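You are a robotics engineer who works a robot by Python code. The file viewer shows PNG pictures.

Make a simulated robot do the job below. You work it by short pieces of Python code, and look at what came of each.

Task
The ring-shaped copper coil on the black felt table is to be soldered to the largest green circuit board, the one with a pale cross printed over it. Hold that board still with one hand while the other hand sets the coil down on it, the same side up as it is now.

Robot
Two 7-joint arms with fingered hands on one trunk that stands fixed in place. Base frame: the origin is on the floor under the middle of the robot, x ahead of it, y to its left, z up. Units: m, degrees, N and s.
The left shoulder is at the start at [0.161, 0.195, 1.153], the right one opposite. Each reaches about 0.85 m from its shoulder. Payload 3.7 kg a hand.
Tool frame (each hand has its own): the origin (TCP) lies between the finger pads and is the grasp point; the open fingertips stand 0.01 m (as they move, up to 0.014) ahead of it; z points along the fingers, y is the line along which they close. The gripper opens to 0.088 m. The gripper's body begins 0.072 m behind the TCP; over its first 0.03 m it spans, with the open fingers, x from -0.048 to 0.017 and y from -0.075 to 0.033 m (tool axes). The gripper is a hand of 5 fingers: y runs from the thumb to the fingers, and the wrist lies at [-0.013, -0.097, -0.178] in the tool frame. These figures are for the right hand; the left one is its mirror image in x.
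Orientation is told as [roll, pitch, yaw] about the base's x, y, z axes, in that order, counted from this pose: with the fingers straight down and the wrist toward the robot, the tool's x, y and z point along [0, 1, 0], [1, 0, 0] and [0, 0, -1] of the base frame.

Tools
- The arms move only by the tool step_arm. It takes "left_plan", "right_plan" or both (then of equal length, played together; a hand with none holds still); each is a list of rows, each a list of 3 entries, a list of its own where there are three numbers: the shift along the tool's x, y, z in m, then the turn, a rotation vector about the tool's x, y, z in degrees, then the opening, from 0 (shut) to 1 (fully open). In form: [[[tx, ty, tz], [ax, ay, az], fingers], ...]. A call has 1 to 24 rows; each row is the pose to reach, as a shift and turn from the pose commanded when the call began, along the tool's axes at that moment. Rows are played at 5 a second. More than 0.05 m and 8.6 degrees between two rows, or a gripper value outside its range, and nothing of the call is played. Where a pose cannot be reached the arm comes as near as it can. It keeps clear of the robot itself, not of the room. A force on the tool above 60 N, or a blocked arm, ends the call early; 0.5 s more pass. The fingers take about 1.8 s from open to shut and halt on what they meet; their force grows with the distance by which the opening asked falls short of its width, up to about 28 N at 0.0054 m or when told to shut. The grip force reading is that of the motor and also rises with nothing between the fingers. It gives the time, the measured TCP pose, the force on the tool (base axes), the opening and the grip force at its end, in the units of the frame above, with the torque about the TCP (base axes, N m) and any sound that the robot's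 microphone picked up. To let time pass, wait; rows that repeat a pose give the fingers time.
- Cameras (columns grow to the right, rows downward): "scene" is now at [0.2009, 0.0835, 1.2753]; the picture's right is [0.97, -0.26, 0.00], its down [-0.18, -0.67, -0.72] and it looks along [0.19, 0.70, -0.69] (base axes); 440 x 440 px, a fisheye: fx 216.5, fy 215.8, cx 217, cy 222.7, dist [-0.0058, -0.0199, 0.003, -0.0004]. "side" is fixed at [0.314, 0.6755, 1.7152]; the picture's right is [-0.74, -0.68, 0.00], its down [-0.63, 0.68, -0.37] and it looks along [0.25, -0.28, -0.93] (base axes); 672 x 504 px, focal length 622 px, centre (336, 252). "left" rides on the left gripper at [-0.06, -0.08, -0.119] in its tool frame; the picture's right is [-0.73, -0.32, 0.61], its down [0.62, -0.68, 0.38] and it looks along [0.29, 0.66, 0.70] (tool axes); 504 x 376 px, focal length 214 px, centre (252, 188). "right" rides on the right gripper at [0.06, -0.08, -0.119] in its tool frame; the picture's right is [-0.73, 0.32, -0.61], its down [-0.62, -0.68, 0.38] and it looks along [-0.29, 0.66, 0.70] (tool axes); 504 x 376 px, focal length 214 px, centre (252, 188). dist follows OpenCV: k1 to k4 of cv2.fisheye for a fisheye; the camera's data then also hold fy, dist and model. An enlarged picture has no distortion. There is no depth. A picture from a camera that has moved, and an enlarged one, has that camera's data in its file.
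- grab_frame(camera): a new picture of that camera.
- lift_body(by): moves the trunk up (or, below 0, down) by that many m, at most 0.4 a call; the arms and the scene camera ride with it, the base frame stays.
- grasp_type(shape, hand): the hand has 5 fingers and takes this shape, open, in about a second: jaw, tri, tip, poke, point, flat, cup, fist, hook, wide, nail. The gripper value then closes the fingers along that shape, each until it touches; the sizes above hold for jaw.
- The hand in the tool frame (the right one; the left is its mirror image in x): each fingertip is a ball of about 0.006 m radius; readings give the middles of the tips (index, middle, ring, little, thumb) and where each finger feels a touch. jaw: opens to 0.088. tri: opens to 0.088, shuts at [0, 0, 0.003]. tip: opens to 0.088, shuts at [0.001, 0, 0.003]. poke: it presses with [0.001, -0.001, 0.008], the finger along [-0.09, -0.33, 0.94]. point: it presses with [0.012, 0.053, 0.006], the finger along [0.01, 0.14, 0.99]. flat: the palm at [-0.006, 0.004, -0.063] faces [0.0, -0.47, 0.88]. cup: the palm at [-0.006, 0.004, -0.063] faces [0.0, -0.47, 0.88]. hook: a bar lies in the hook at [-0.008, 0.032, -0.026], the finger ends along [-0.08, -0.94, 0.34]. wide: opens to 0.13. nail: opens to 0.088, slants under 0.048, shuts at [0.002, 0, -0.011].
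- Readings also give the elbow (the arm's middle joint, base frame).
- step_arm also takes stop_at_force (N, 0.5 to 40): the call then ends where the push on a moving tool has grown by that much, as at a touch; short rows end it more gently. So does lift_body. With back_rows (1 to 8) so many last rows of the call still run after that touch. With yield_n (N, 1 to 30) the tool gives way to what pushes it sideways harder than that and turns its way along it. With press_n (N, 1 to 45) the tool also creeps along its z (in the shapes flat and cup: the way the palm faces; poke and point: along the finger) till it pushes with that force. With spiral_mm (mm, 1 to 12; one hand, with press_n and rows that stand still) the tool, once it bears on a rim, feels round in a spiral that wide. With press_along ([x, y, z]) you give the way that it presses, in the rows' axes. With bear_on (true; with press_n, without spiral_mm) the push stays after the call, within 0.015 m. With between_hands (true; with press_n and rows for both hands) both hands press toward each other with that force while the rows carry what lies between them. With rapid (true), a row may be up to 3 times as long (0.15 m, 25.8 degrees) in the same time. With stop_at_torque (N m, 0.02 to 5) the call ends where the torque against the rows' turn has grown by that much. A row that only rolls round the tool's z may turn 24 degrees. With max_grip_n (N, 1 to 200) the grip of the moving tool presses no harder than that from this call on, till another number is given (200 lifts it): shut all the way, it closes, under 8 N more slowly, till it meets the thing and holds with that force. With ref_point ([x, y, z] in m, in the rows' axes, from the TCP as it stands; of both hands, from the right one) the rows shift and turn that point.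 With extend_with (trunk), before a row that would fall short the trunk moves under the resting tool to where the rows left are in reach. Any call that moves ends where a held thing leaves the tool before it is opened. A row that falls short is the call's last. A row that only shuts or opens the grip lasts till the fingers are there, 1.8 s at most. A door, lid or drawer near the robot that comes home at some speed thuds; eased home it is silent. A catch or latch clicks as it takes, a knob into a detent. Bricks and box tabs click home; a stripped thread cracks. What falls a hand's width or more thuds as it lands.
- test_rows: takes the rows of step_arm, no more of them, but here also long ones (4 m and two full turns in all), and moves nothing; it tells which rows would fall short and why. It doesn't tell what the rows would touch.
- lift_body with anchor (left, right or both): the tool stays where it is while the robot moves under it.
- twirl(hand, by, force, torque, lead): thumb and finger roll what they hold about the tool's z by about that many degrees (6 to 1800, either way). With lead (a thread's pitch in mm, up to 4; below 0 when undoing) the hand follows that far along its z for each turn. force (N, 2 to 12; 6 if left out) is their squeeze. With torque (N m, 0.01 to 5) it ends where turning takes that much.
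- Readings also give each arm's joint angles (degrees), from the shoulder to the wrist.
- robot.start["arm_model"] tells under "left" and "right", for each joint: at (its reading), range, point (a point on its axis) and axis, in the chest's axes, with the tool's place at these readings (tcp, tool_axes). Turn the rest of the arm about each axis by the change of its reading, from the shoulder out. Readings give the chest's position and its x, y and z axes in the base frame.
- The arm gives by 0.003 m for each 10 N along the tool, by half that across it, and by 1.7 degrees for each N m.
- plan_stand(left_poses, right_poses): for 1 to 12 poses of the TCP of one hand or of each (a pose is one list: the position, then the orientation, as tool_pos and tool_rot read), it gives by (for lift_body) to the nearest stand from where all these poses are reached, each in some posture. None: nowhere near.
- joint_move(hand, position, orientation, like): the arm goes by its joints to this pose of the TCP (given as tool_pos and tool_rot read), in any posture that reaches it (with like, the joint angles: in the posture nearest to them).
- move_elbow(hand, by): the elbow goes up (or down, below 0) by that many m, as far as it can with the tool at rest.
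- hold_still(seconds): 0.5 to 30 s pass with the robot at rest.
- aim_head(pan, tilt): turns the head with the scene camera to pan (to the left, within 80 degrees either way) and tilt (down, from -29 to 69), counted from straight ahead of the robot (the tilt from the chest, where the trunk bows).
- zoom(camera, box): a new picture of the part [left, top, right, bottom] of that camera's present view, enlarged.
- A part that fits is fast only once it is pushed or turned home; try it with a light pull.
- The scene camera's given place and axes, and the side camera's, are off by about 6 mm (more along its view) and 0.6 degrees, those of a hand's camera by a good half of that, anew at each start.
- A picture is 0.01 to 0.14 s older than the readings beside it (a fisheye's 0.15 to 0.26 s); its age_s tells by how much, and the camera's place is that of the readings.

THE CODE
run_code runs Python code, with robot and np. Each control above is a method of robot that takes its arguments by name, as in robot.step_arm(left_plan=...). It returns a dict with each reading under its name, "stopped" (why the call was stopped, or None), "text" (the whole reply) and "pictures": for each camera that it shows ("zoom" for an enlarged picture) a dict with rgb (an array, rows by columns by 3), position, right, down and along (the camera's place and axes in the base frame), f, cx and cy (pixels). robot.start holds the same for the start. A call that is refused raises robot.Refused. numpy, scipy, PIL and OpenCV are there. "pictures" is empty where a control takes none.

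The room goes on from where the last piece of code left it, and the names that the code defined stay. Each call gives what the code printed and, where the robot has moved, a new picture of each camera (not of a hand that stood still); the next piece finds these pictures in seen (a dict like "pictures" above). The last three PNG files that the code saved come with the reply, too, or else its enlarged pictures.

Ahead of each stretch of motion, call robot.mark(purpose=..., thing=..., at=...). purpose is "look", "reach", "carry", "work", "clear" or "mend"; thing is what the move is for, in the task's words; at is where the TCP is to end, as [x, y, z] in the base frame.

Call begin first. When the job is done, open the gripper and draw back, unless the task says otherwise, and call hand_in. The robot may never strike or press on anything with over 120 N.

Request:
begin()

```text
The code runs in /workdir/runs/start0.
time: 0.0
left_tool_pos: [0.3126, 0.4828, 1.0963]
left_tool_rot: [0.1, -0.1, 0.2]
left_ft_force: [-0.6, -0.2, 0.7]
left_moment: [0.03, 0.0, 0.0]
left_width: 0.0876
left_finger_force: 0.0
left_shape: jaw
left_fingertips: [[-0.0049, 0.0489, 0.0022], [0.0087, 0.0505, 0.004], [0.0224, 0.0498, -0.0011], [0.0359, 0.0481, -0.0163], [0.0004, -0.0498, 0.0006]]
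left_joint angles: [-25.9, 51.9, 101.0, 129.4, 97.2, -103.6, 1.9]
left_elbow: [0.0213, 0.4755, 1.0353]
right_tool_pos: [0.5226, 0.0931, 1.0196]
right_tool_rot: [0.0, 0.0, 0.0]
right_ft_force: [-0.2, 0.9, 0.0]
right_moment: [0.03, -0.02, 0.02]
right_width: 0.0878
right_finger_force: 0.0
right_shape: jaw
right_fingertips: [[0.0048, 0.049, 0.0026], [-0.0089, 0.0498, 0.003], [-0.0228, 0.0498, -0.0002], [-0.0361, 0.0484, -0.0154], [0.0001, -0.0506, 0.0006]]
right_joint angles: [123.2, 9.6, -91.4, 117.5, -115.2, 96.5, -73.3]
right_elbow: [0.4914, -0.2213, 1.2185]
trunk travel left (down, up): [-0.175, 0.24]
chest position: [0.1417, -0.0002, 1.1606]
chest axes: [[0.9275, 0.0004, -0.3737], [-0.0004, 1.0, 0.0], [0.3737, 0.0001, 0.9275]]
head pan, tilt: [74.9, 43.8]
at 0 s; pictures: scene, right, left, side
```

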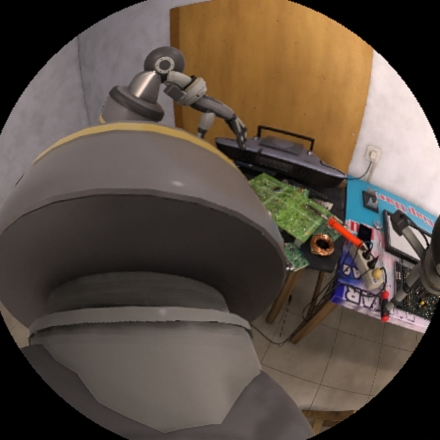

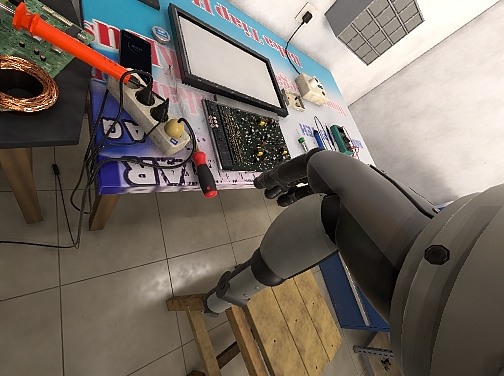

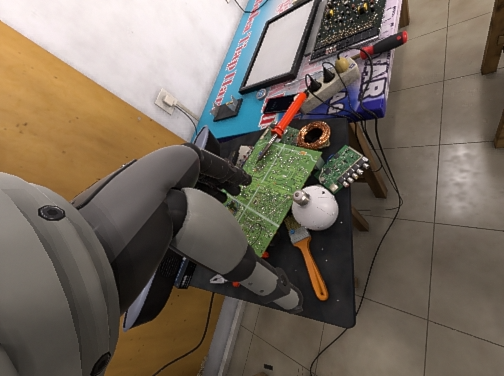

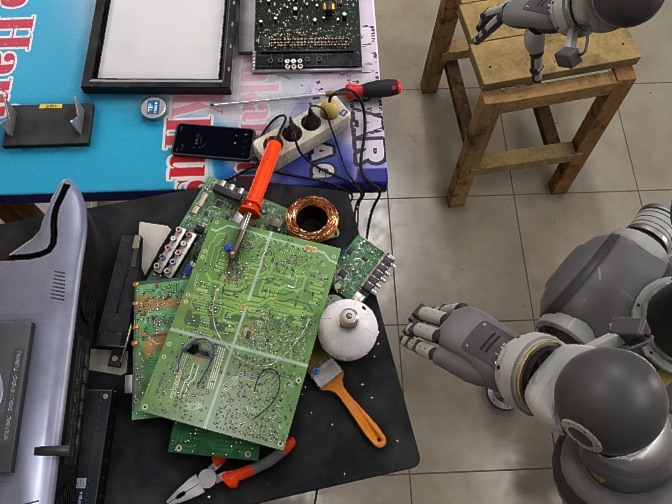

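```python
import numpy as np, cv2, json
from PIL import Image
S=robot.start
print(S.keys())
print(S['text'])
for k,p in S['pictures'].items():
    print(k,{kk:(vv if kk!='rgb' else vv.shape) for kk,vv in p.items()})
print(S['arm_model'])
Z={}
def zoom(cam,box,name):
    r=robot.zoom(camera=cam,box=box)
    p=r['pictures']['zoom']; Z[name]=p
    Image.fromarray(p['rgb']).save(name+'.png')
    print(name,{kk:(vv if kk!='rgb' else vv.shape) for kk,vv in p.items()})
    return p
zoom('side',[110,150,430,470],'s0')
zoom('side',[260,170,380,290],'s1')
zoom('left',[200,90,400,290],'l0')
```

```text
dict_keys(['stopped', 'text', 'time', 'left_tool_pos', 'left_tool_rot', 'left_ft_force', 'left_moment', 'left_width', 'left_finger_force', 'left_shape', 'left_fingertips', 'left_joint angles', 'left_elbow', 'right_tool_pos', 'right_tool_rot', 'right_ft_force', 'right_moment', 'right_width', 'right_finger_force', 'right_shape', 'right_fingertips', 'right_joint angles', 'right_elbow', 'trunk travel left (down, up)', 'chest position', 'chest axes', 'head pan, tilt', 'pictures', 'arm_model'])
time: 0.0
left_tool_pos: [0.3126, 0.4828, 1.0963]
left_tool_rot: [0.1, -0.1, 0.2]
left_ft_force: [-0.6, -0.2, 0.7]
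left_moment: [0.03, 0.0, 0.0]
left_width: 0.0876
left_finger_force: 0.0
left_shape: jaw
left_fingertips: [[-0.0049, 0.0489, 0.0022], [0.0087, 0.0505, 0.004], [0.0224, 0.0498, -0.0011], [0.0359, 0.0481, -0.0163], [0.0004, -0.0498, 0.0006]]
left_joint angles: [-25.9, 51.9, 101.0, 129.4, 97.2, -103.6, 1.9]
left_elbow: [0.0213, 0.4755, 1.0353]
right_tool_pos: [0.5226, 0.0931, 1.0196]
right_tool_rot: [0.0, 0.0, 0.0]
right_ft_force: [-0.2, 0.9, 0.0]
right_moment: [0.03, -0.02, 0.02]
right_width: 0.0878
right_finger_force: 0.0
right_shape: jaw
right_fingertips: [[0.0048, 0.049, 0.0026], [-0.0089, 0.0498, 0.003], [-0.0228, 0.0498, -0.0002], [-0.0361, 0.0484, -0.0154], [0.0001, -0.0506, 0.0006]]
right_joint angles: [123.2, 9.6, -91.4, 117.5, -115.2, 96.5, -73.3]
right_elbow: [0.4914, -0.2213, 1.2185]
trunk travel left (down, up): [-0.175, 0.24]
chest position: [0.1417, -0.0002, 1.1606]
chest axes: [[0.9275, 0.0004, -0.3737], [-0.0004, 1.0, 0.0], [0.3737, 0.0001, 0.9275]]
head pan, tilt: [74.9, 43.8]
scene {'position': array([0.2009, 0.0835, 1.2753]), 'right': array([ 0.9654, -0.2608,  0.    ]), 'down': array([-0.1806, -0.6687, -0.7213]), 'along': array([ 0.1881,  0.6963, -0.6927]), 'f': 216.5, 'cx': 217.0, 'cy': 222.7, 'fy': 215.8, 'dist': array([-0.0058, -0.0199,  0.003 , -0.0004]), 'model': 'fisheye', 'age_s': 0.174, 'rgb': (440, 440, 3)}
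right {'position': array([0.4419, 0.1513, 1.1378]), 'right': array([ 0.3233, -0.727 ,  0.6058]), 'down': array([-0.6815, -0.623 , -0.3839]), 'along': array([ 0.6565, -0.2888, -0.6968]), 'f': 214.1, 'cx': 252.0, 'cy': 188.0, 'age_s': 0.034, 'rgb': (376, 504, 3)}
left {'position': array([0.2321, 0.4217, 1.2188]), 'right': array([-0.3222, -0.7258, -0.6078]), 'down': array([-0.6809,  0.6237, -0.3839]), 'along': array([ 0.6577,  0.2902, -0.6951]), 'f': 214.1, 'cx': 252.0, 'cy': 188.0, 'age_s': 0.033, 'rgb': (376, 504, 3)}
side {'position': array([0.314 , 0.6755, 1.7152]), 'right': array([-0.7377, -0.6751,  0.    ]), 'down': array([-0.6265,  0.6845, -0.3728]), 'along': array([ 0.2517, -0.275 , -0.9279]), 'f': 621.7, 'cx': 336.0, 'cy': 252.0, 'age_s': 0.071, 'rgb': (504, 672, 3)}
{'left': {'at': [-25.9, 51.94, 100.97, 129.4, 97.16, -103.61, 1.91], 'range': [[-66.0, 170.0], [-23.0, 147.0], [-147.0, 147.0], [2.0, 144.0], [-164.0, 164.0], [-115.0, 115.0], [-172.0, 172.0]], 'point': [[0.02, 0.125, 0.0], [0.02, 0.195, 0.0], [-0.0069, 0.2736, -0.0554], [-0.0646, 0.4752, -0.1612], [-0.0382, 0.5018, -0.0655], [0.0243, 0.4951, 0.1337], [0.0714, 0.4951, 0.1053]], 'axis': [[0.0, -1.0, 0.0], [0.8996, 0.0, -0.4368], [0.2692, -0.7874, 0.5545], [0.9486, 0.1173, -0.294], [-0.2995, 0.0322, -0.9536], [-0.0167, -0.9995, -0.0285], [-0.8567, -0.0004, 0.5158]], 'slides': [False, False, False, False, False, False, False], 'tcp': [0.1807, 0.4826, 0.005], 'tool_axes': [[-0.0005, 1.0, 0.0], [0.9275, 0.0005, 0.3738], [0.3738, 0.0001, -0.9275]]}, 'right': {'at': [123.21, 9.63, -91.4, 117.45, -115.24, 96.51, -73.34], 'range': [[-66.0, 170.0], [-23.0, 147.0], [-147.0, 147.0], [2.0, 144.0], [-164.0, 164.0], [-115.0, 115.0], [-172.0, 172.0]], 'point': [[0.02, -0.125, 0.0], [0.02, -0.195, 0.0], [0.1024, -0.2117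, 0.0539], [0.2991, -0.2211, 0.1818], [0.2992, -0.1184, 0.1789], [0.2482, 0.0804, 0.1401], [0.2953, 0.0805, 0.1117]], 'axis': [[0.0, -1.0, 0.0], [0.5477, 0.0, -0.8367], [0.8249, -0.1673, 0.5399], [-0.5441, 0.0241, 0.8387], [-0.2443, 0.9517, -0.1859], [-0.4941, -0.2871, -0.8206], [0.8567, 0.0001, -0.5159]], 'slides': [False, False, False, False, False, False, False], 'tcp': [0.4045, 0.0931, 0.0114], 'tool_axes': [[-0.0002, 1.0, -0.0003], [0.9275, 0.0003, 0.3737], [0.3737, -0.0002, -0.9275]]}}
s0 {'position': array([0.314 , 0.6755, 1.7152]), 'right': array([-0.7377, -0.6751,  0.    ]), 'down': array([-0.6265,  0.6845, -0.3728]), 'along': array([ 0.2517, -0.275 , -0.9279]), 'f': 979.2, 'cx': 439.9, 'cy': 160.7, 'age_s': 0.071, 'rgb': (504, 672, 3)}
s1 {'position': array([0.314 , 0.6755, 1.7152]), 'right': array([-0.7377, -0.6751,  0.    ]), 'down': array([-0.6265,  0.6845, -0.3728]), 'along': array([ 0.2517, -0.275 , -0.9279]), 'f': 2611.1, 'cx': 403.2, 'cy': 344.4, 'age_s': 0.071, 'rgb': (504, 672, 3)}
l0 {'position': array([0.2321, 0.4217, 1.2188]), 'right': array([-0.3222, -0.7258, -0.6078]), 'down': array([-0.6809,  0.6237, -0.3839]), 'along': array([ 0.6577,  0.2902, -0.6951]), 'f': 402.5, 'cx': 161.8, 'cy': 184.2, 'age_s': 0.033, 'rgb': (376, 504, 3)}
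at 0 s; pictures: s0.png, s1.png, l0.png
```

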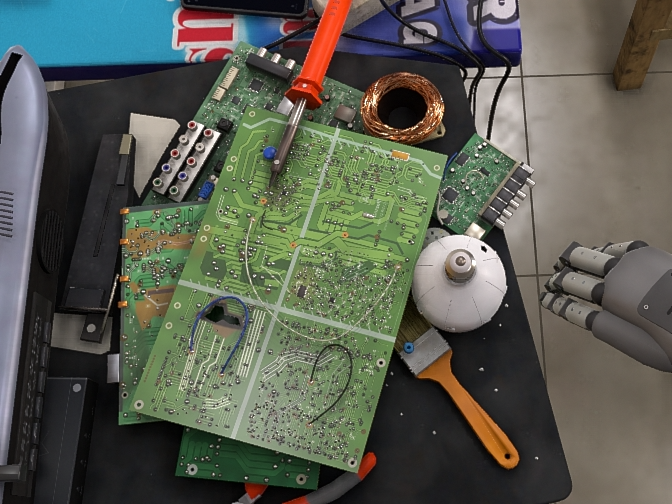

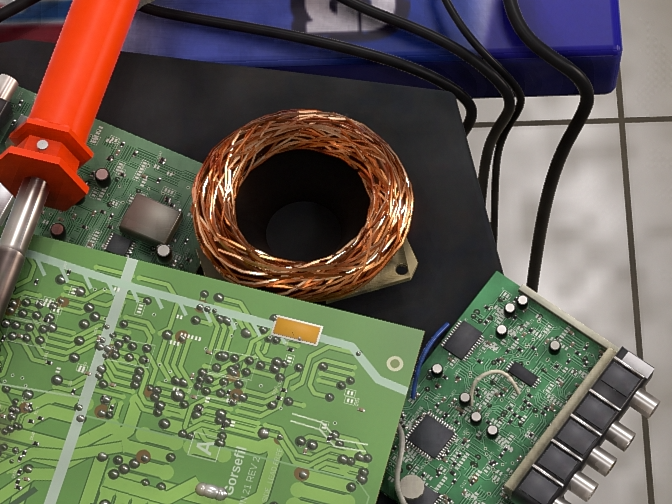

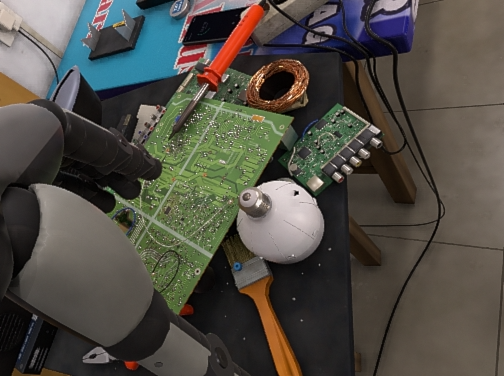

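```python
zoom('left',[280,105,350,165],'l1')
zoom('right',[0,20,100,130],'r1')
zoom('scene',[280,200,370,290],'c1')
```

```text
l1 {'position': array([0.2321, 0.4217, 1.2188]), 'right': array([-0.3222, -0.7258, -0.6078]), 'down': array([-0.6809,  0.6237, -0.3839]), 'along': array([ 0.6577,  0.2902, -0.6951]), 'f': 1341.6, 'cx': -142.8, 'cy': 520.1, 'age_s': 0.033, 'rgb': (376, 504, 3)}
r1 {'position': array([0.4419, 0.1513, 1.1378]), 'right': array([ 0.3233, -0.727 ,  0.6058]), 'down': array([-0.6815, -0.623 , -0.3839]), 'along': array([ 0.6565, -0.2888, -0.6968]), 'f': 731.8, 'cx': 861.4, 'cy': 574.3, 'age_s': 0.034, 'rgb': (376, 504, 3)}
c1 {'position': array([0.2009, 0.0835, 1.2753]), 'right': array([ 0.9654, -0.2608,  0.    ]), 'down': array([-0.1806, -0.6687, -0.7213]), 'along': array([ 0.1881,  0.6963, -0.6927]), 'f': 727.1, 'cx': -218.9, 'cy': 121.4, 'age_s': 0.174, 'rgb': (440, 440, 3)}
at 0 s; pictures: l1.png, r1.png, c1.png
```

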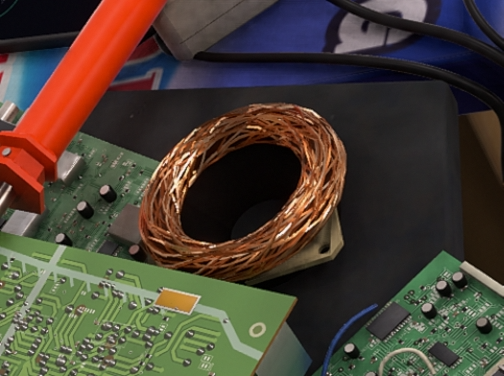

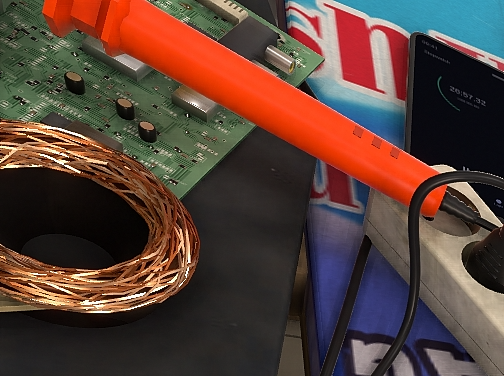

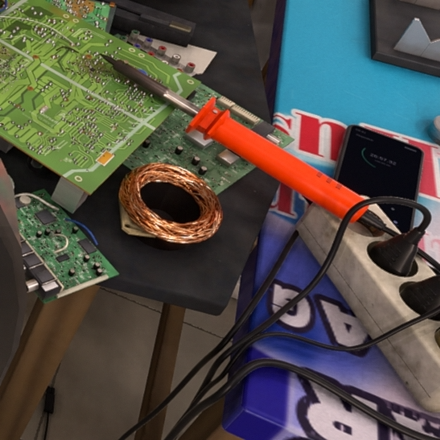

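```python
zoom('scene',[240,160,400,300],'c0')
zoom('side',[160,200,360,350],'s2')
zoom('side',[130,310,330,460],'s3')
```

```text
c0 {'position': array([0.2009, 0.0835, 1.2753]), 'right': array([ 0.9654, -0.2608,  0.    ]), 'down': array([-0.1806, -0.6687, -0.7213]), 'along': array([ 0.1881,  0.6963, -0.6927]), 'f': 385.3, 'cx': -41.3, 'cy': 198.2, 'age_s': 0.174, 'rgb': (440, 440, 3)}
s2 {'position': array([0.314 , 0.6755, 1.7152]), 'right': array([-0.7377, -0.6751,  0.    ]), 'down': array([-0.6265,  0.6845, -0.3728]), 'along': array([ 0.2517, -0.275 , -0.9279]), 'f': 2088.9, 'cx': 591.4, 'cy': 174.7, 'age_s': 0.071, 'rgb': (504, 672, 3)}
s3 {'position': array([0.314 , 0.6755, 1.7152]), 'right': array([-0.7377, -0.6751,  0.    ]), 'down': array([-0.6265,  0.6845, -0.3728]), 'along': array([ 0.2517, -0.275 , -0.9279]), 'f': 2088.9, 'cx': 692.2, 'cy': -194.9, 'age_s': 0.071, 'rgb': (504, 672, 3)}
at 0 s; pictures: c0.png, s2.png, s3.png
```

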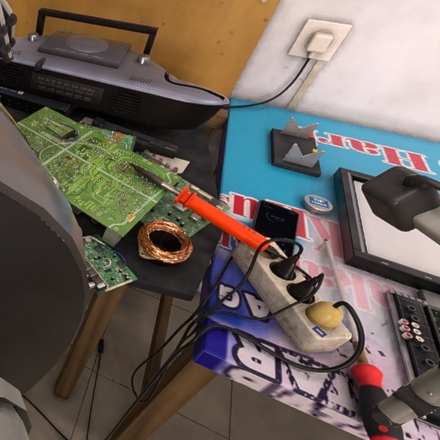

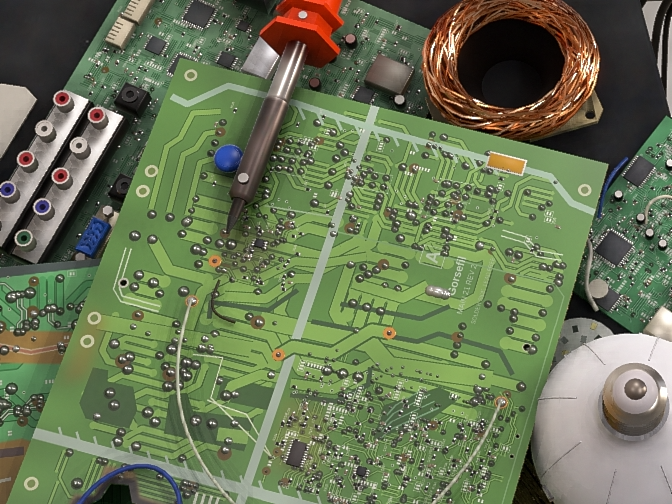

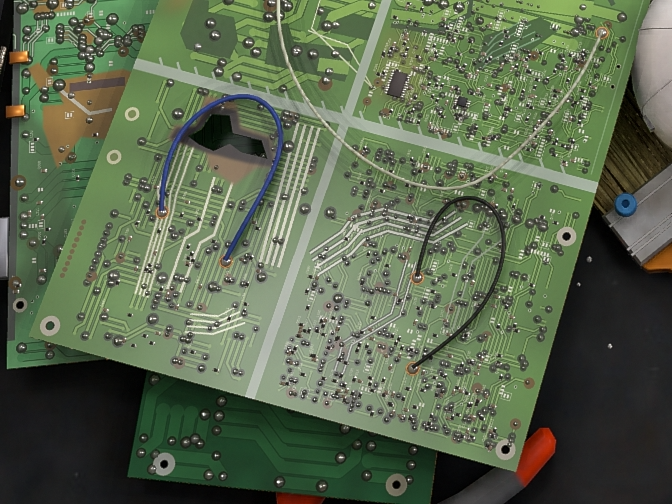

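```python
def ray(p,uv):
    x=(uv[0]-p['cx'])/p['f']; y=(uv[1]-p['cy'])/p.get('fy',p['f'])
    if p.get('model')=='fisheye':
        K=np.array([[p['f'],0,p['cx']],[0,p['fy'],p['cy']],[0,0,1]])
        x,y=cv2.fisheye.undistortPoints(np.array([[uv]],float),K,np.array(p['dist']))[0,0]
    d=x*np.array(p['right'])+y*np.array(p['down'])+np.array(p['along'])
    return np.array(p['position']),d/np.linalg.norm(d)
def tri(obs):
    A=np.zeros((3,3));b=np.zeros(3);R=[]
    for n,uv in obs:
        o,d=ray(Z[n] if isinstance(n,str) else n,uv);M=np.eye(3)-np.outer(d,d);A+=M;b+=M@o;R.append((o,M))
    X=np.linalg.solve(A,b)
    return X.round(4),[round(float(np.linalg.norm(M@(X-o))),4) for o,M in R]
def onz(p,uv,z):
    o,d=ray(Z[p] if isinstance(p,str) else p,uv);return o+d*(z-o[2])/d[2]
def proj(p,X):
    p=Z[p] if isinstance(p,str) else p
    v=np.atleast_2d(X)-p['position']
    x=v@p['right'];y=v@p['down'];z=v@p['along']
    return np.c_[p['cx']+p['f']*x/z,p['cy']+p['f']*y/z]
print('pad',tri([('s1',(298,331)),('l1',(178,300)),('c1',(105,158))]))
print('corner',tri([('s1',(424,331)),('l1',(297,297)),('c1',(90,196))]))
print('ring',tri([('s1',(394,364)),('l1',(257,330)),('c1',(84,176))]))
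print('plate hole',tri([('s1',(400,269)),('l1',(323,249)),('c1',(128,225))]))
print('coil',tri([('s1',(303,203)),('l1',(243,190)),('c1',(170,202))]))
zoom('scene',[305,225,345,265],'c2')
zoom('scene',[245,165,325,245],'c3')
zoom('left',[215,140,305,230],'l2')
```

```text
pad (array([0.5904, 0.4303, 0.8133]), [0.0009, 0.0024, 0.0028])
corner (array([0.5565, 0.3976, 0.8101]), [0.001, 0.0026, 0.0032])
ring (array([0.5564, 0.4154, 0.8138]), [0.0011, 0.0008, 0.0007])
plate hole (array([0.5875, 0.377 , 0.7854]), [0.001, 0.002, 0.0025])
coil (array([0.6314, 0.3842, 0.7936]), [0.0015, 0.0026, 0.0031])
c2 {'position': array([0.2009, 0.0835, 1.2753]), 'right': array([ 0.9654, -0.2608,  0.    ]), 'down': array([-0.1806, -0.6687, -0.7213]), 'along': array([ 0.1881,  0.6963, -0.6927]), 'f': 1641.4, 'cx': -697.6, 'cy': 24.1, 'age_s': 0.174, 'rgb': (440, 440, 3)}
c3 {'position': array([0.2009, 0.0835, 1.2753]), 'right': array([ 0.9654, -0.2608,  0.    ]), 'down': array([-0.1806, -0.6687, -0.7213]), 'along': array([ 0.1881,  0.6963, -0.6927]), 'f': 1018.6, 'cx': -133.3, 'cy': 315.2, 'age_s': 0.174, 'rgb': (440, 440, 3)}
l2 {'position': array([0.2321, 0.4217, 1.2188]), 'right': array([-0.3222, -0.7258, -0.6078]), 'down': array([-0.6809,  0.6237, -0.3839]), 'along': array([ 0.6577,  0.2902, -0.6951]), 'f': 894.4, 'cx': 218.6, 'cy': 200.5, 'age_s': 0.033, 'rgb': (376, 504, 3)}
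at 0 s; pictures: c2.png, c3.png, l2.png
```

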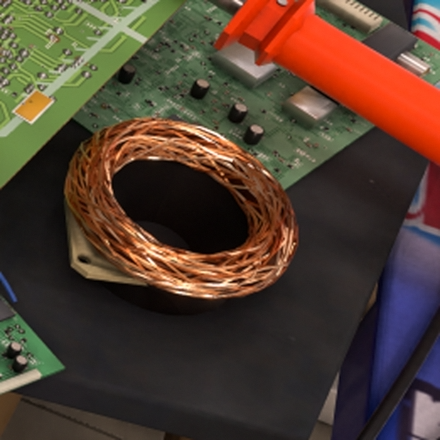

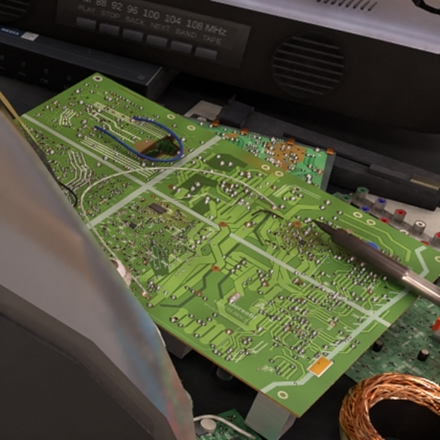

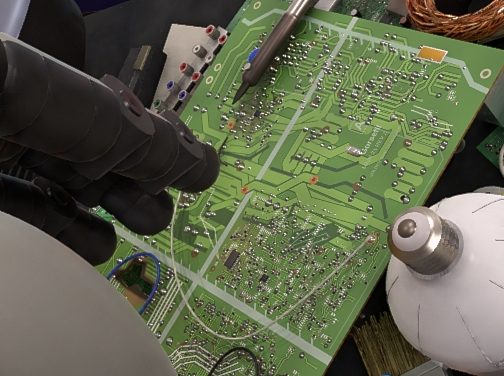

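```python
P={}
def T(n,obs):
    P[n],e=tri(obs); print(n,P[n],e)
T('orange1',[('s2',(389,333)),('l2',(314,180)),('c3',(216,269))])
T('orange2',[('s2',(278,355)),('l2',(245,190)),('c3',(222,225))])
T('orange3',[('s2',(215,262)),('l2',(232,126)),('c3',(296,225))])
T('whitewire_end',[('s2',(501,402)),('l2',(372,240))])
T('cross',[('s2',(244,490)),('l2',(195,281)),('c3',(145,185))])
T('crosstop',[('s2',(370,133)),('l2',(350,32)),('c3',(376,317))])
T('iron tip',[('s2',(227,238)),('l2',(233,103)),('c3',(315,222))])
T('iron screw',[('s2',(243,178)),('l2',(252,69))])
T('far corner',[('s3',(30,335)),('c3',(97,72))])
T('far ring',[('s3',(50,326)),('c3',(97,78))])
T('blue1',[('s3',(162,213)),('c3',(135,119))])
T('blue2',[('s3',(226,263)),('c3',(97,127))])
T('bulbtop',[('s2',(635,388)),('l2',(406,228))])
T('table corner',[('s1',(455,92)),('l1',(450,85)),('c1',(222,314))])
T('cap1',[('s1',(101,176)),('l1',(108,191)),('c2',(237,108))])
T('cornerTL',[('s2',(179,58)),('c3',(435,259))])
T('ringTL',[('s2',(190,75)),('c3',(415,258))])
for n,b in [('s4',[280,180,360,260]),]:
    zoom('side',b,n)
zoom('right',[0,50,70,120],'r2')
zoom('left',[290,110,340,160],'l3')
```

```text
orange1 [0.5718 0.5278 0.8163] [0.0014, 0.002, 0.0033]
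orange2 [0.6003 0.5691 0.8175] [0.002, 0.0025, 0.0044]
orange3 [0.6537 0.5574 0.8157] [0.002, 0.0027, 0.0046]
whitewire_end [0.5137 0.5167 0.8172] [0.0001, 0.0001]
cross [0.5656 0.623  0.8216] [0.0028, 0.0027, 0.0046]
crosstop [0.6505 0.4609 0.8123] [0.0016, 0.0028, 0.0016]
iron tip [0.656  0.5458 0.8271] [0.0007, 0.0037, 0.0034]
iron screw [0.6698 0.5221 0.8308] [0.0003, 0.0003]
far corner [0.595  0.7749 0.8239] [0.0038, 0.0038]
far ring [0.5917 0.767  0.8232] [0.004, 0.004]
blue1 [0.5944 0.7031 0.8217] [0.0023, 0.0023]
blue2 [0.5587 0.6989 0.8228] [0.0019, 0.0019]
bulbtop [0.4632 0.4858 0.8799] [0.0002, 0.0002]
table corner [0.6319 0.2952 0.758 ] [0.0015, 0.0035, 0.0048]
cap1 [0.698  0.427  0.7835] [0.0048, 0.0044, 0.006]
cornerTL [0.7362 0.501  0.811 ] [0.0089, 0.0089]
ringTL [0.7238 0.5045 0.8122] [0.0104, 0.0104]
s4 {'position': array([0.314 , 0.6755, 1.7152]), 'right': array([-0.7377, -0.6751,  0.    ]), 'down': array([-0.6265,  0.6845, -0.3728]), 'along': array([ 0.2517, -0.275 , -0.9279]), 'f': 3916.7, 'cx': 436.8, 'cy': 453.6, 'age_s': 0.071, 'rgb': (504, 672, 3)}
r2 {'position': array([0.4419, 0.1513, 1.1378]), 'right': array([ 0.3233, -0.727 ,  0.6058]), 'down': array([-0.6815, -0.623 , -0.3839]), 'along': array([ 0.6565, -0.2888, -0.6968]), 'f': 1149.9, 'cx': 1353.6, 'cy': 741.3, 'age_s': 0.034, 'rgb': (376, 504, 3)}
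l3 {'position': array([0.2321, 0.4217, 1.2188]), 'right': array([-0.3222, -0.7258, -0.6078]), 'down': array([-0.6809,  0.6237, -0.3839]), 'along': array([ 0.6577,  0.2902, -0.6951]), 'f': 1609.9, 'cx': -221.8, 'cy': 586.6, 'age_s': 0.033, 'rgb': (376, 504, 3)}
at 0 s; pictures: s4.png, r2.png, l3.png
```

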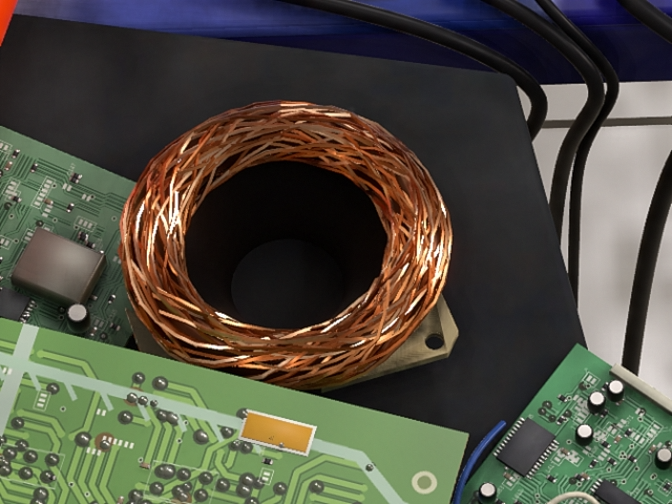

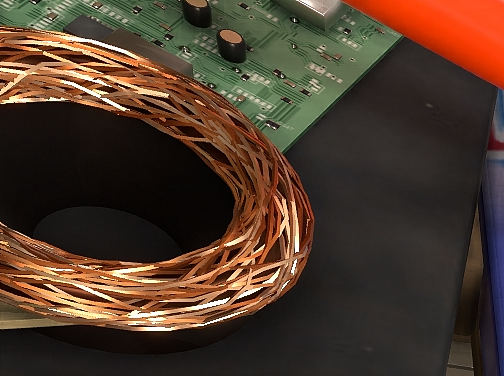

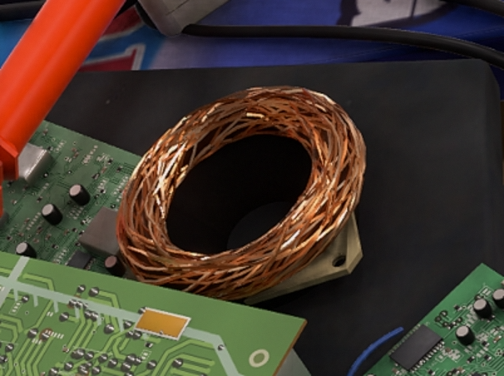

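```python
from scipy.spatial.transform import Rotation as Rot
from scipy.optimize import least_squares
T('collar screw',[('s1',(42,146)),('l1',(7,153)),('c2',(283,2))])
T('capA',[('s1',(101,176)),('l1',(108,191)),('c2',(256,130)),('r1',(147,126))])
T('capB',[('s1',(57,229)),('l1',(84,208)),('c2',(239,108)),('r1',(124,102))])
T('capC',[('s1',(164,250)),('l1',(135,250)),('c2',(127,70))])
R0=np.array([[0,1,0],[1,0,0],[0,0,-1]],float).T
def Rm(rpy): return Rot.from_euler('xyz',rpy,degrees=True).as_matrix()@R0
def rpy_of(R): return Rot.from_matrix(R@R0.T).as_euler('xyz',degrees=True)
def ps(l=None,r=None):
    kw={}
    if l: kw['left_poses']=l
    if r: kw['right_poses']=r
    try:
        x=robot.plan_stand(**kw); print(l,r,'->',x['text'])
    except Exception as e: print('ERR',e)
ps(r=[[0.631,0.384,0.795,0,0,30]])
ps(r=[[0.631,0.384,0.795,0,0,45]])
ps(r=[[0.59,0.49,0.85,0,0,30]])
ps(r=[[0.59,0.49,0.85,0,0,55]])
ps(r=[[0.59,0.49,0.85,0,-15,55]])
ps(r=[[0.57,0.43,0.82,0,0,55]])
ps(r=[[0.57,0.43,0.82,0,-30,55]])
ps(l=[[0.631,0.384,0.795,0,0,30],[0.59,0.5,0.85,0,0,30]])
ps(l=[[0.50,0.66,0.825,0,0,30]])
```

```text
collar screw [0.709  0.4451 0.8274] [0.001, 0.0025, 0.0034]
capA [0.7035 0.4246 0.776 ] [0.0026, 0.0026, 0.0033, 0.0025]
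capB [0.7098 0.4432 0.7684] [0.0085, 0.0086, 0.0025, 0.0023]
capC [0.6461 0.4377 0.8035] [0.0084, 0.0095, 0.0079]
None [[0.631, 0.384, 0.795, 0, 0, 30]] -> by: None
None [[0.631, 0.384, 0.795, 0, 0, 45]] -> by: None
None [[0.59, 0.49, 0.85, 0, 0, 30]] -> by: None
None [[0.59, 0.49, 0.85, 0, 0, 55]] -> by: None
None [[0.59, 0.49, 0.85, 0, -15, 55]] -> by: None
None [[0.57, 0.43, 0.82, 0, 0, 55]] -> by: None
None [[0.57, 0.43, 0.82, 0, -30, 55]] -> by: None
[[0.631, 0.384, 0.795, 0, 0, 30], [0.59, 0.5, 0.85, 0, 0, 30]] None -> by: 0.0
[[0.5, 0.66, 0.825, 0, 0, 30]] None -> by: 0.0
at 0 s; pictures: scene, side
```

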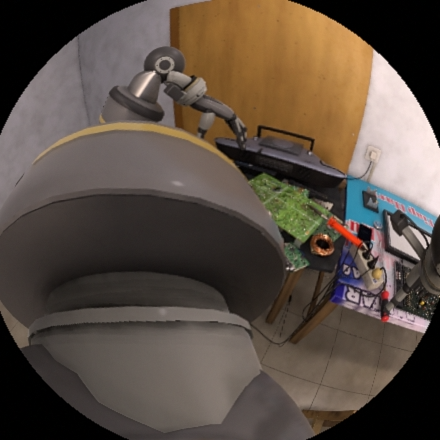

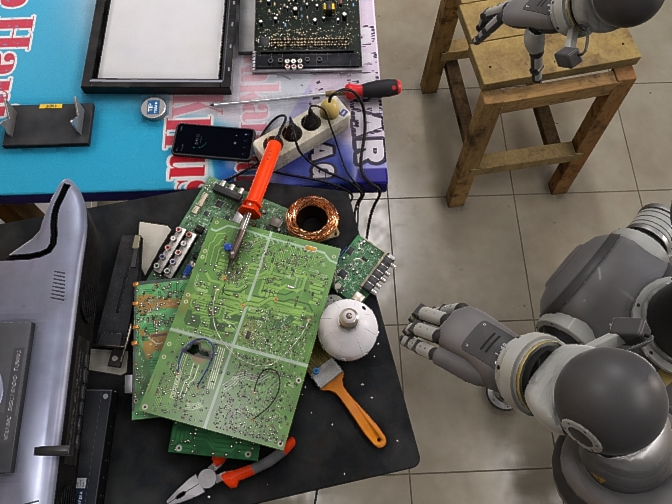

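```python
AM=S['arm_model']
def fk_chest(side,q):
    m=AM[side];R=np.eye(3);t=np.zeros(3);pts=[]
    for i in range(7):
        a=np.array(m['axis'][i]);a=a/np.linalg.norm(a);p=np.array(m['point'][i])
        pts.append(R@p+t)
        Ri=Rot.from_rotvec(a*np.radians(q[i]-m['at'][i])).as_matrix()
        t=t+R@(p-Ri@p);R=R@Ri
    return R@np.array(m['tcp'])+t,R@np.array(m['tool_axes']).T,np.array(pts)
CH=(np.array(S['chest position']),np.array(S['chest axes']).T)
def fk(side,q,ch=None):
    c,Rc=ch or CH
    p,R,pts=fk_chest(side,q)
    return c+Rc@p,Rc@R,pts@Rc.T+c
for s in('left','right'):
    p,R,pts=fk(s,S[s+'_joint angles']);print(p.round(4),rpy_of(R).round(1),pts.round(3))
def ik(side,p,R,q0=None,ch=None,n=1,wq=1e-4):
    m=AM[side];lo,hi=np.array(m['range']).T
    q0=np.array(m['at'] if q0 is None else q0,float);out=[]
    rng=np.random.default_rng(0)
    for k in range(n):
        s=np.clip(q0,lo+.01,hi-.01) if k==0 else rng.uniform(lo,hi)
        def f(q):
            pp,RR,_=fk(side,q,ch)
            return np.r_[pp-p,0.2*Rot.from_matrix(RR@R.T).as_rotvec(),wq*np.radians(q-s)]
        r=least_squares(f,s,bounds=(lo,hi),x_scale=50)
        out.append((np.linalg.norm(r.fun[:6]),r.x))
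    out.sort(key=lambda a:a[0]);return out
# farthest y of the right index tip at x=.57,z=.82
lo,hi=np.array(AM['right']['range']).T
for tipname,tip in [('tcp',[0,0,0]),('point',[0.012,0.053,0.006])]:
  best=[]
  rng=np.random.default_rng(1)
  for k in range(8):
    def f(q):
        pp,RR,_=fk('right',q);return pp+RR@np.array(tip)-np.array([0.57,0.43,0.82])
    r=least_squares(f,rng.uniform(lo,hi),bounds=(lo,hi),x_scale=50)
    best.append((np.linalg.norm(r.fun),r.x))
  best.sort(key=lambda a:a[0])
  for e,q in best[:4]:
    pp,RR,pts=fk('right',q);print(tipname,round(e,4),q.round(0),pp.round(3),rpy_of(RR).round(0),pts[3].round(3),pts[5].round(3))
```

```text
[0.3108 0.4824 1.0977] [-0.  -0.   0.1] [[0.16  0.125 1.153]
 [0.16  0.195 1.153]
 [0.114 0.273 1.112]
 [0.021 0.475 1.035]
 [0.081 0.502 1.114]
 [0.214 0.495 1.275]
 [0.247 0.495 1.232]]
[0.5205 0.0932 1.0198] [-0.   0.1  0.1] [[ 0.16  -0.125  1.153]
 [ 0.16  -0.195  1.153]
 [ 0.257 -0.212  1.172]
 [ 0.487 -0.221  1.217]
 [ 0.486 -0.118  1.215]
 [ 0.424  0.08   1.198]
 [ 0.457  0.081  1.154]]
tcp 0.0111 [ 73. -23. -90.  46. -39.   4.  -0.] [0.566 0.42  0.823] [-80.   9. 132.] [ 0.389 -0.037  0.967] [0.496 0.239 0.88 ]
tcp 0.0111 [ 73. -23. -90.  46. -32.   4.  -4.] [0.566 0.42  0.823] [-79.   6. 131.] [ 0.389 -0.037  0.967] [0.496 0.239 0.88 ]
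tcp 0.0111 [ 73. -23. -90.  46. -73.  -9. 121.] [0.566 0.42  0.823] [-10. -45.  74.] [ 0.389 -0.037  0.967] [0.496 0.239 0.88 ]
tcp 0.0111 [ 73. -23. -90.  46. 164.  -4. 166.] [0.566 0.42  0.823] [-76.   1. 129.] [ 0.389 -0.037  0.967] [0.496 0.239 0.88 ]
point 0.0 [ 53. -21. -71.  57. 116.   9. 129.] [0.568 0.392 0.859] [-121.   39.  103.] [ 0.323 -0.049  0.901] [0.442 0.232 0.857]
point 0.0 [  72.  -19.  -88.   62.   13.  -25. -164.] [0.537 0.422 0.863] [115.  65.  13.] [ 0.393 -0.056  0.957] [0.458 0.242 0.915]
point 0.0 [ 56. -23. -79.  57. -29. -27. 170.] [0.517 0.427 0.832] [87. 25. -4.] [ 0.33  -0.038  0.912] [0.416 0.255 0.869]
point 0.0 [ 73. -17. -89.  57. -20. -13.  20.] [0.588 0.379 0.816] [-56. -19. 107.] [ 0.401 -0.071  0.958] [0.492 0.215 0.888]
at 0 s; pictures: none, as the robot has not moved
```

```python
O=np.array([0.5565,0.3976]);eu=np.array([0.866,0.5]);ev=np.array([-0.5,0.866])
def B(u,v,z): return np.r_[O+u*eu+v*ev,z]
def psq(l=None,r=None):
    kw={}
    if l: kw['left_poses']=l
    if r: kw['right_poses']=r
    x=robot.plan_stand(**kw);return x.get('by')
tipf=np.array([-0.008,0.089,-0.016])
for (u,v) in [(0.03,0.015),(0.03,0.03),(0.03,0.045)]:
  for yaw in (60,75,90,105):
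    row=[]
    for pitch in (0,-10,-20):
        R=Rm([0,pitch,yaw]);p=B(u,v,0.819)-R@tipf
        e,q=ik('right',p,R,q0=[73,-20,-90,60,-60,20,-60],n=1)[0]
        row.append((pitch,psq(r=[list(map(float,p))+[0,pitch,yaw]]),round(e,3),q.round(0).astype(int).tolist()))
    print(u,v,yaw,row)
```

```text
0.03 0.015 60 [(0, -0.1, np.float64(0.0), [84, -23, -90, 59, -134, 52, -151]), (-10, -0.1, np.float64(0.0), [98, -23, -116, 64, -138, 31, -118]), (-20, -0.1, np.float64(0.0), [88, -19, -110, 65, -164, 30, -109])]
0.03 0.015 75 [(0, -0.1, np.float64(0.003), [98, -23, -108, 54, -99, 36, -172]), (-10, -0.1, np.float64(0.0), [103, -23, -123, 57, -97, 15, -161]), (-20, -0.1, np.float64(0.0), [55, -22, -52, 58, 39, -42, -30])]
0.03 0.015 90 [(0, -0.1, np.float64(0.008), [89, -23, -90, 43, 87, -46, -31]), (-10, -0.1, np.float64(0.0), [79, -23, -74, 40, 78, -45, -43]), (-20, -0.1, np.float64(0.0), [70, -23, -61, 39, 79, -42, -59])]
0.03 0.015 105 [(0, -0.1, np.float64(0.031), [91, -23, -90, 37, 101, -49, -56]), (-10, -0.1, np.float64(0.026), [87, -23, -90, 33, 114, -45, -69]), (-20, -0.1, np.float64(0.027), [84, -23, -90, 28, -52, 43, 96])]
0.03 0.03 60 [(0, None, np.float64(0.009), [83, -23, -90, 60, -137, 52, -149]), (-10, -0.1, np.float64(0.0), [91, -23, -107, 61, -140, 36, -128]), (-20, -0.1, np.float64(0.0), [90, -22, -114, 62, -164, 29, -104])]
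0.03 0.03 75 [(0, -0.1, np.float64(0.006), [92, -23, -99, 54, -110, 41, -172]), (-10, -0.1, np.float64(0.0), [98, -23, -116, 55, -103, 20, -164]), (-20, -0.1, np.float64(0.0), [58, -22, -58, 56, 40, -39, -25])]
0.03 0.03 90 [(0, -0.1, np.float64(0.015), [89, -23, -90, 45, 84, -45, -28]), (-10, -0.1, np.float64(0.003), [85, -23, -90, 40, 95, -37, -41]), (-20, -0.1, np.float64(0.0), [77, -23, -80, 36, 100, -34, -59])]
0.03 0.03 105 [(0, -0.1, np.float64(0.036), [90, -23, -90, 39, 99, -47, -53]), (-10, -0.1, np.float64(0.03), [87, -23, -90, 35, 111, -43, -66]), (-20, -0.1, np.float64(0.031), [83, -23, -90, 31, -54, 41, 98])]
0.03 0.045 60 [(0, None, np.float64(0.017), [82, -23, -90, 61, -139, 51, -148]), (-10, -0.1, np.float64(0.002), [77, -23, -90, 60, -150, 44, -144]), (-20, -0.1, np.float64(0.0), [85, -23, -109, 60, -163, 31, -112])]
0.03 0.045 75 [(0, -0.1, np.float64(0.013), [88, -23, -94, 55, -117, 43, -172]), (-10, -0.1, np.float64(0.0), [90, -23, -104, 53, -112, 28, -169]), (-20, -0.1, np.float64(0.0), [62, -22, -66, 53, 43, -34, -18])]
0.03 0.045 90 [(0, -0.1, np.float64(0.021), [88, -23, -90, 47, 82, -44, -25]), (-10, -0.1, np.float64(0.01), [84, -23, -90, 43, 91, -36, -37]), (-20, -0.1, np.float64(0.005), [80, -23, -90, 38, 109, -29, -57])]
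0.03 0.045 105 [(0, None, np.float64(0.042), [89, -23, -90, 41, 97, -46, -51]), (-10, -0.1, np.float64(0.036), [86, -23, -90, 37, 109, -41, -64]), (-20, -0.1, np.float64(0.035), [83, -23, -90, 33, -56, 38, 100])]
at 0 s; pictures: scene, side
```

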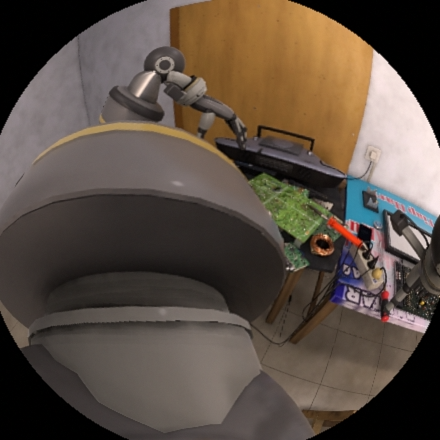

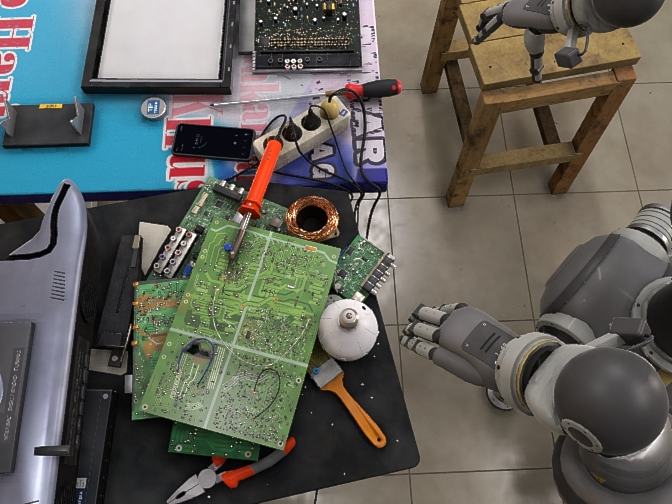

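```python
def pose_of(r,side): return np.array(r[side+'_tool_pos']),Rm(r[side+'_tool_rot'])
def row_to(p0,Rc,p,R,g):
    return [list(map(float,Rc.T@(np.array(p)-p0))),list(map(float,Rot.from_matrix(Rc.T@R).as_rotvec(degrees=True))),float(g)]
p0,Rc=pose_of(S,'right')
for yaw,pitch in [(65,-15),(75,-15)]:
    R=Rm([0,pitch,yaw]);p=B(0.03,0.03,0.819)-R@tipf
    print(p)
    print(robot.test_rows(right_plan=[row_to(p0,Rc,p+[0,0,0.06],R,1),row_to(p0,Rc,p,R,1)])['text'])
    print(psq(l=[[0.631,0.384,0.795,0,0,30],[0.631,0.384,0.9,0,0,30],[0.574,0.546,0.85,0,0,0],[0.574,0.546,0.95,0,0,0]],r=[list(map(float,p))+[0,pitch,yaw]]*4))
zoom('left',[295,130,345,180],'l4')
zoom('scene',[285,220,325,260],'c4')
zoom('side',[290,220,380,310],'s5')
```

```text
[0.52564825 0.36780114 0.78051029]
every row is in reach
right fingertips at the last pose, as now bent (base frame): [[0.54, 0.413, 0.791], [0.553, 0.408, 0.791], [0.566, 0.402, 0.794], [0.575, 0.391, 0.809], [0.504, 0.324, 0.767]]
-0.1
[0.53857439 0.36161242 0.78051029]
every row is in reach
right fingertips at the last pose, as now bent (base frame): [[0.545, 0.409, 0.791], [0.559, 0.407, 0.791], [0.572, 0.402, 0.794], [0.583, 0.393, 0.809], [0.525, 0.315, 0.767]]
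-0.1
l4 {'position': array([0.2321, 0.4217, 1.2188]), 'right': array([-0.3222, -0.7258, -0.6078]), 'down': array([-0.6809,  0.6237, -0.3839]), 'along': array([ 0.6577,  0.2902, -0.6951]), 'f': 1609.9, 'cx': -259.4, 'cy': 436.2, 'age_s': 0.033, 'rgb': (376, 504, 3)}
c4 {'position': array([0.2009, 0.0835, 1.2753]), 'right': array([ 0.9654, -0.2608,  0.    ]), 'down': array([-0.1806, -0.6687, -0.7213]), 'along': array([ 0.1881,  0.6963, -0.6927]), 'f': 1641.4, 'cx': -501.4, 'cy': 73.7, 'age_s': 0.174, 'rgb': (440, 440, 3)}
s5 {'position': array([0.314 , 0.6755, 1.7152]), 'right': array([-0.7377, -0.6751,  0.    ]), 'down': array([-0.6265,  0.6845, -0.3728]), 'along': array([ 0.2517, -0.275 , -0.9279]), 'f': 3481.5, 'cx': 341.6, 'cy': 179.2, 'age_s': 0.071, 'rgb': (504, 672, 3)}
at 0 s; pictures: scene, side, l4.png, c4.png, s5.png
```

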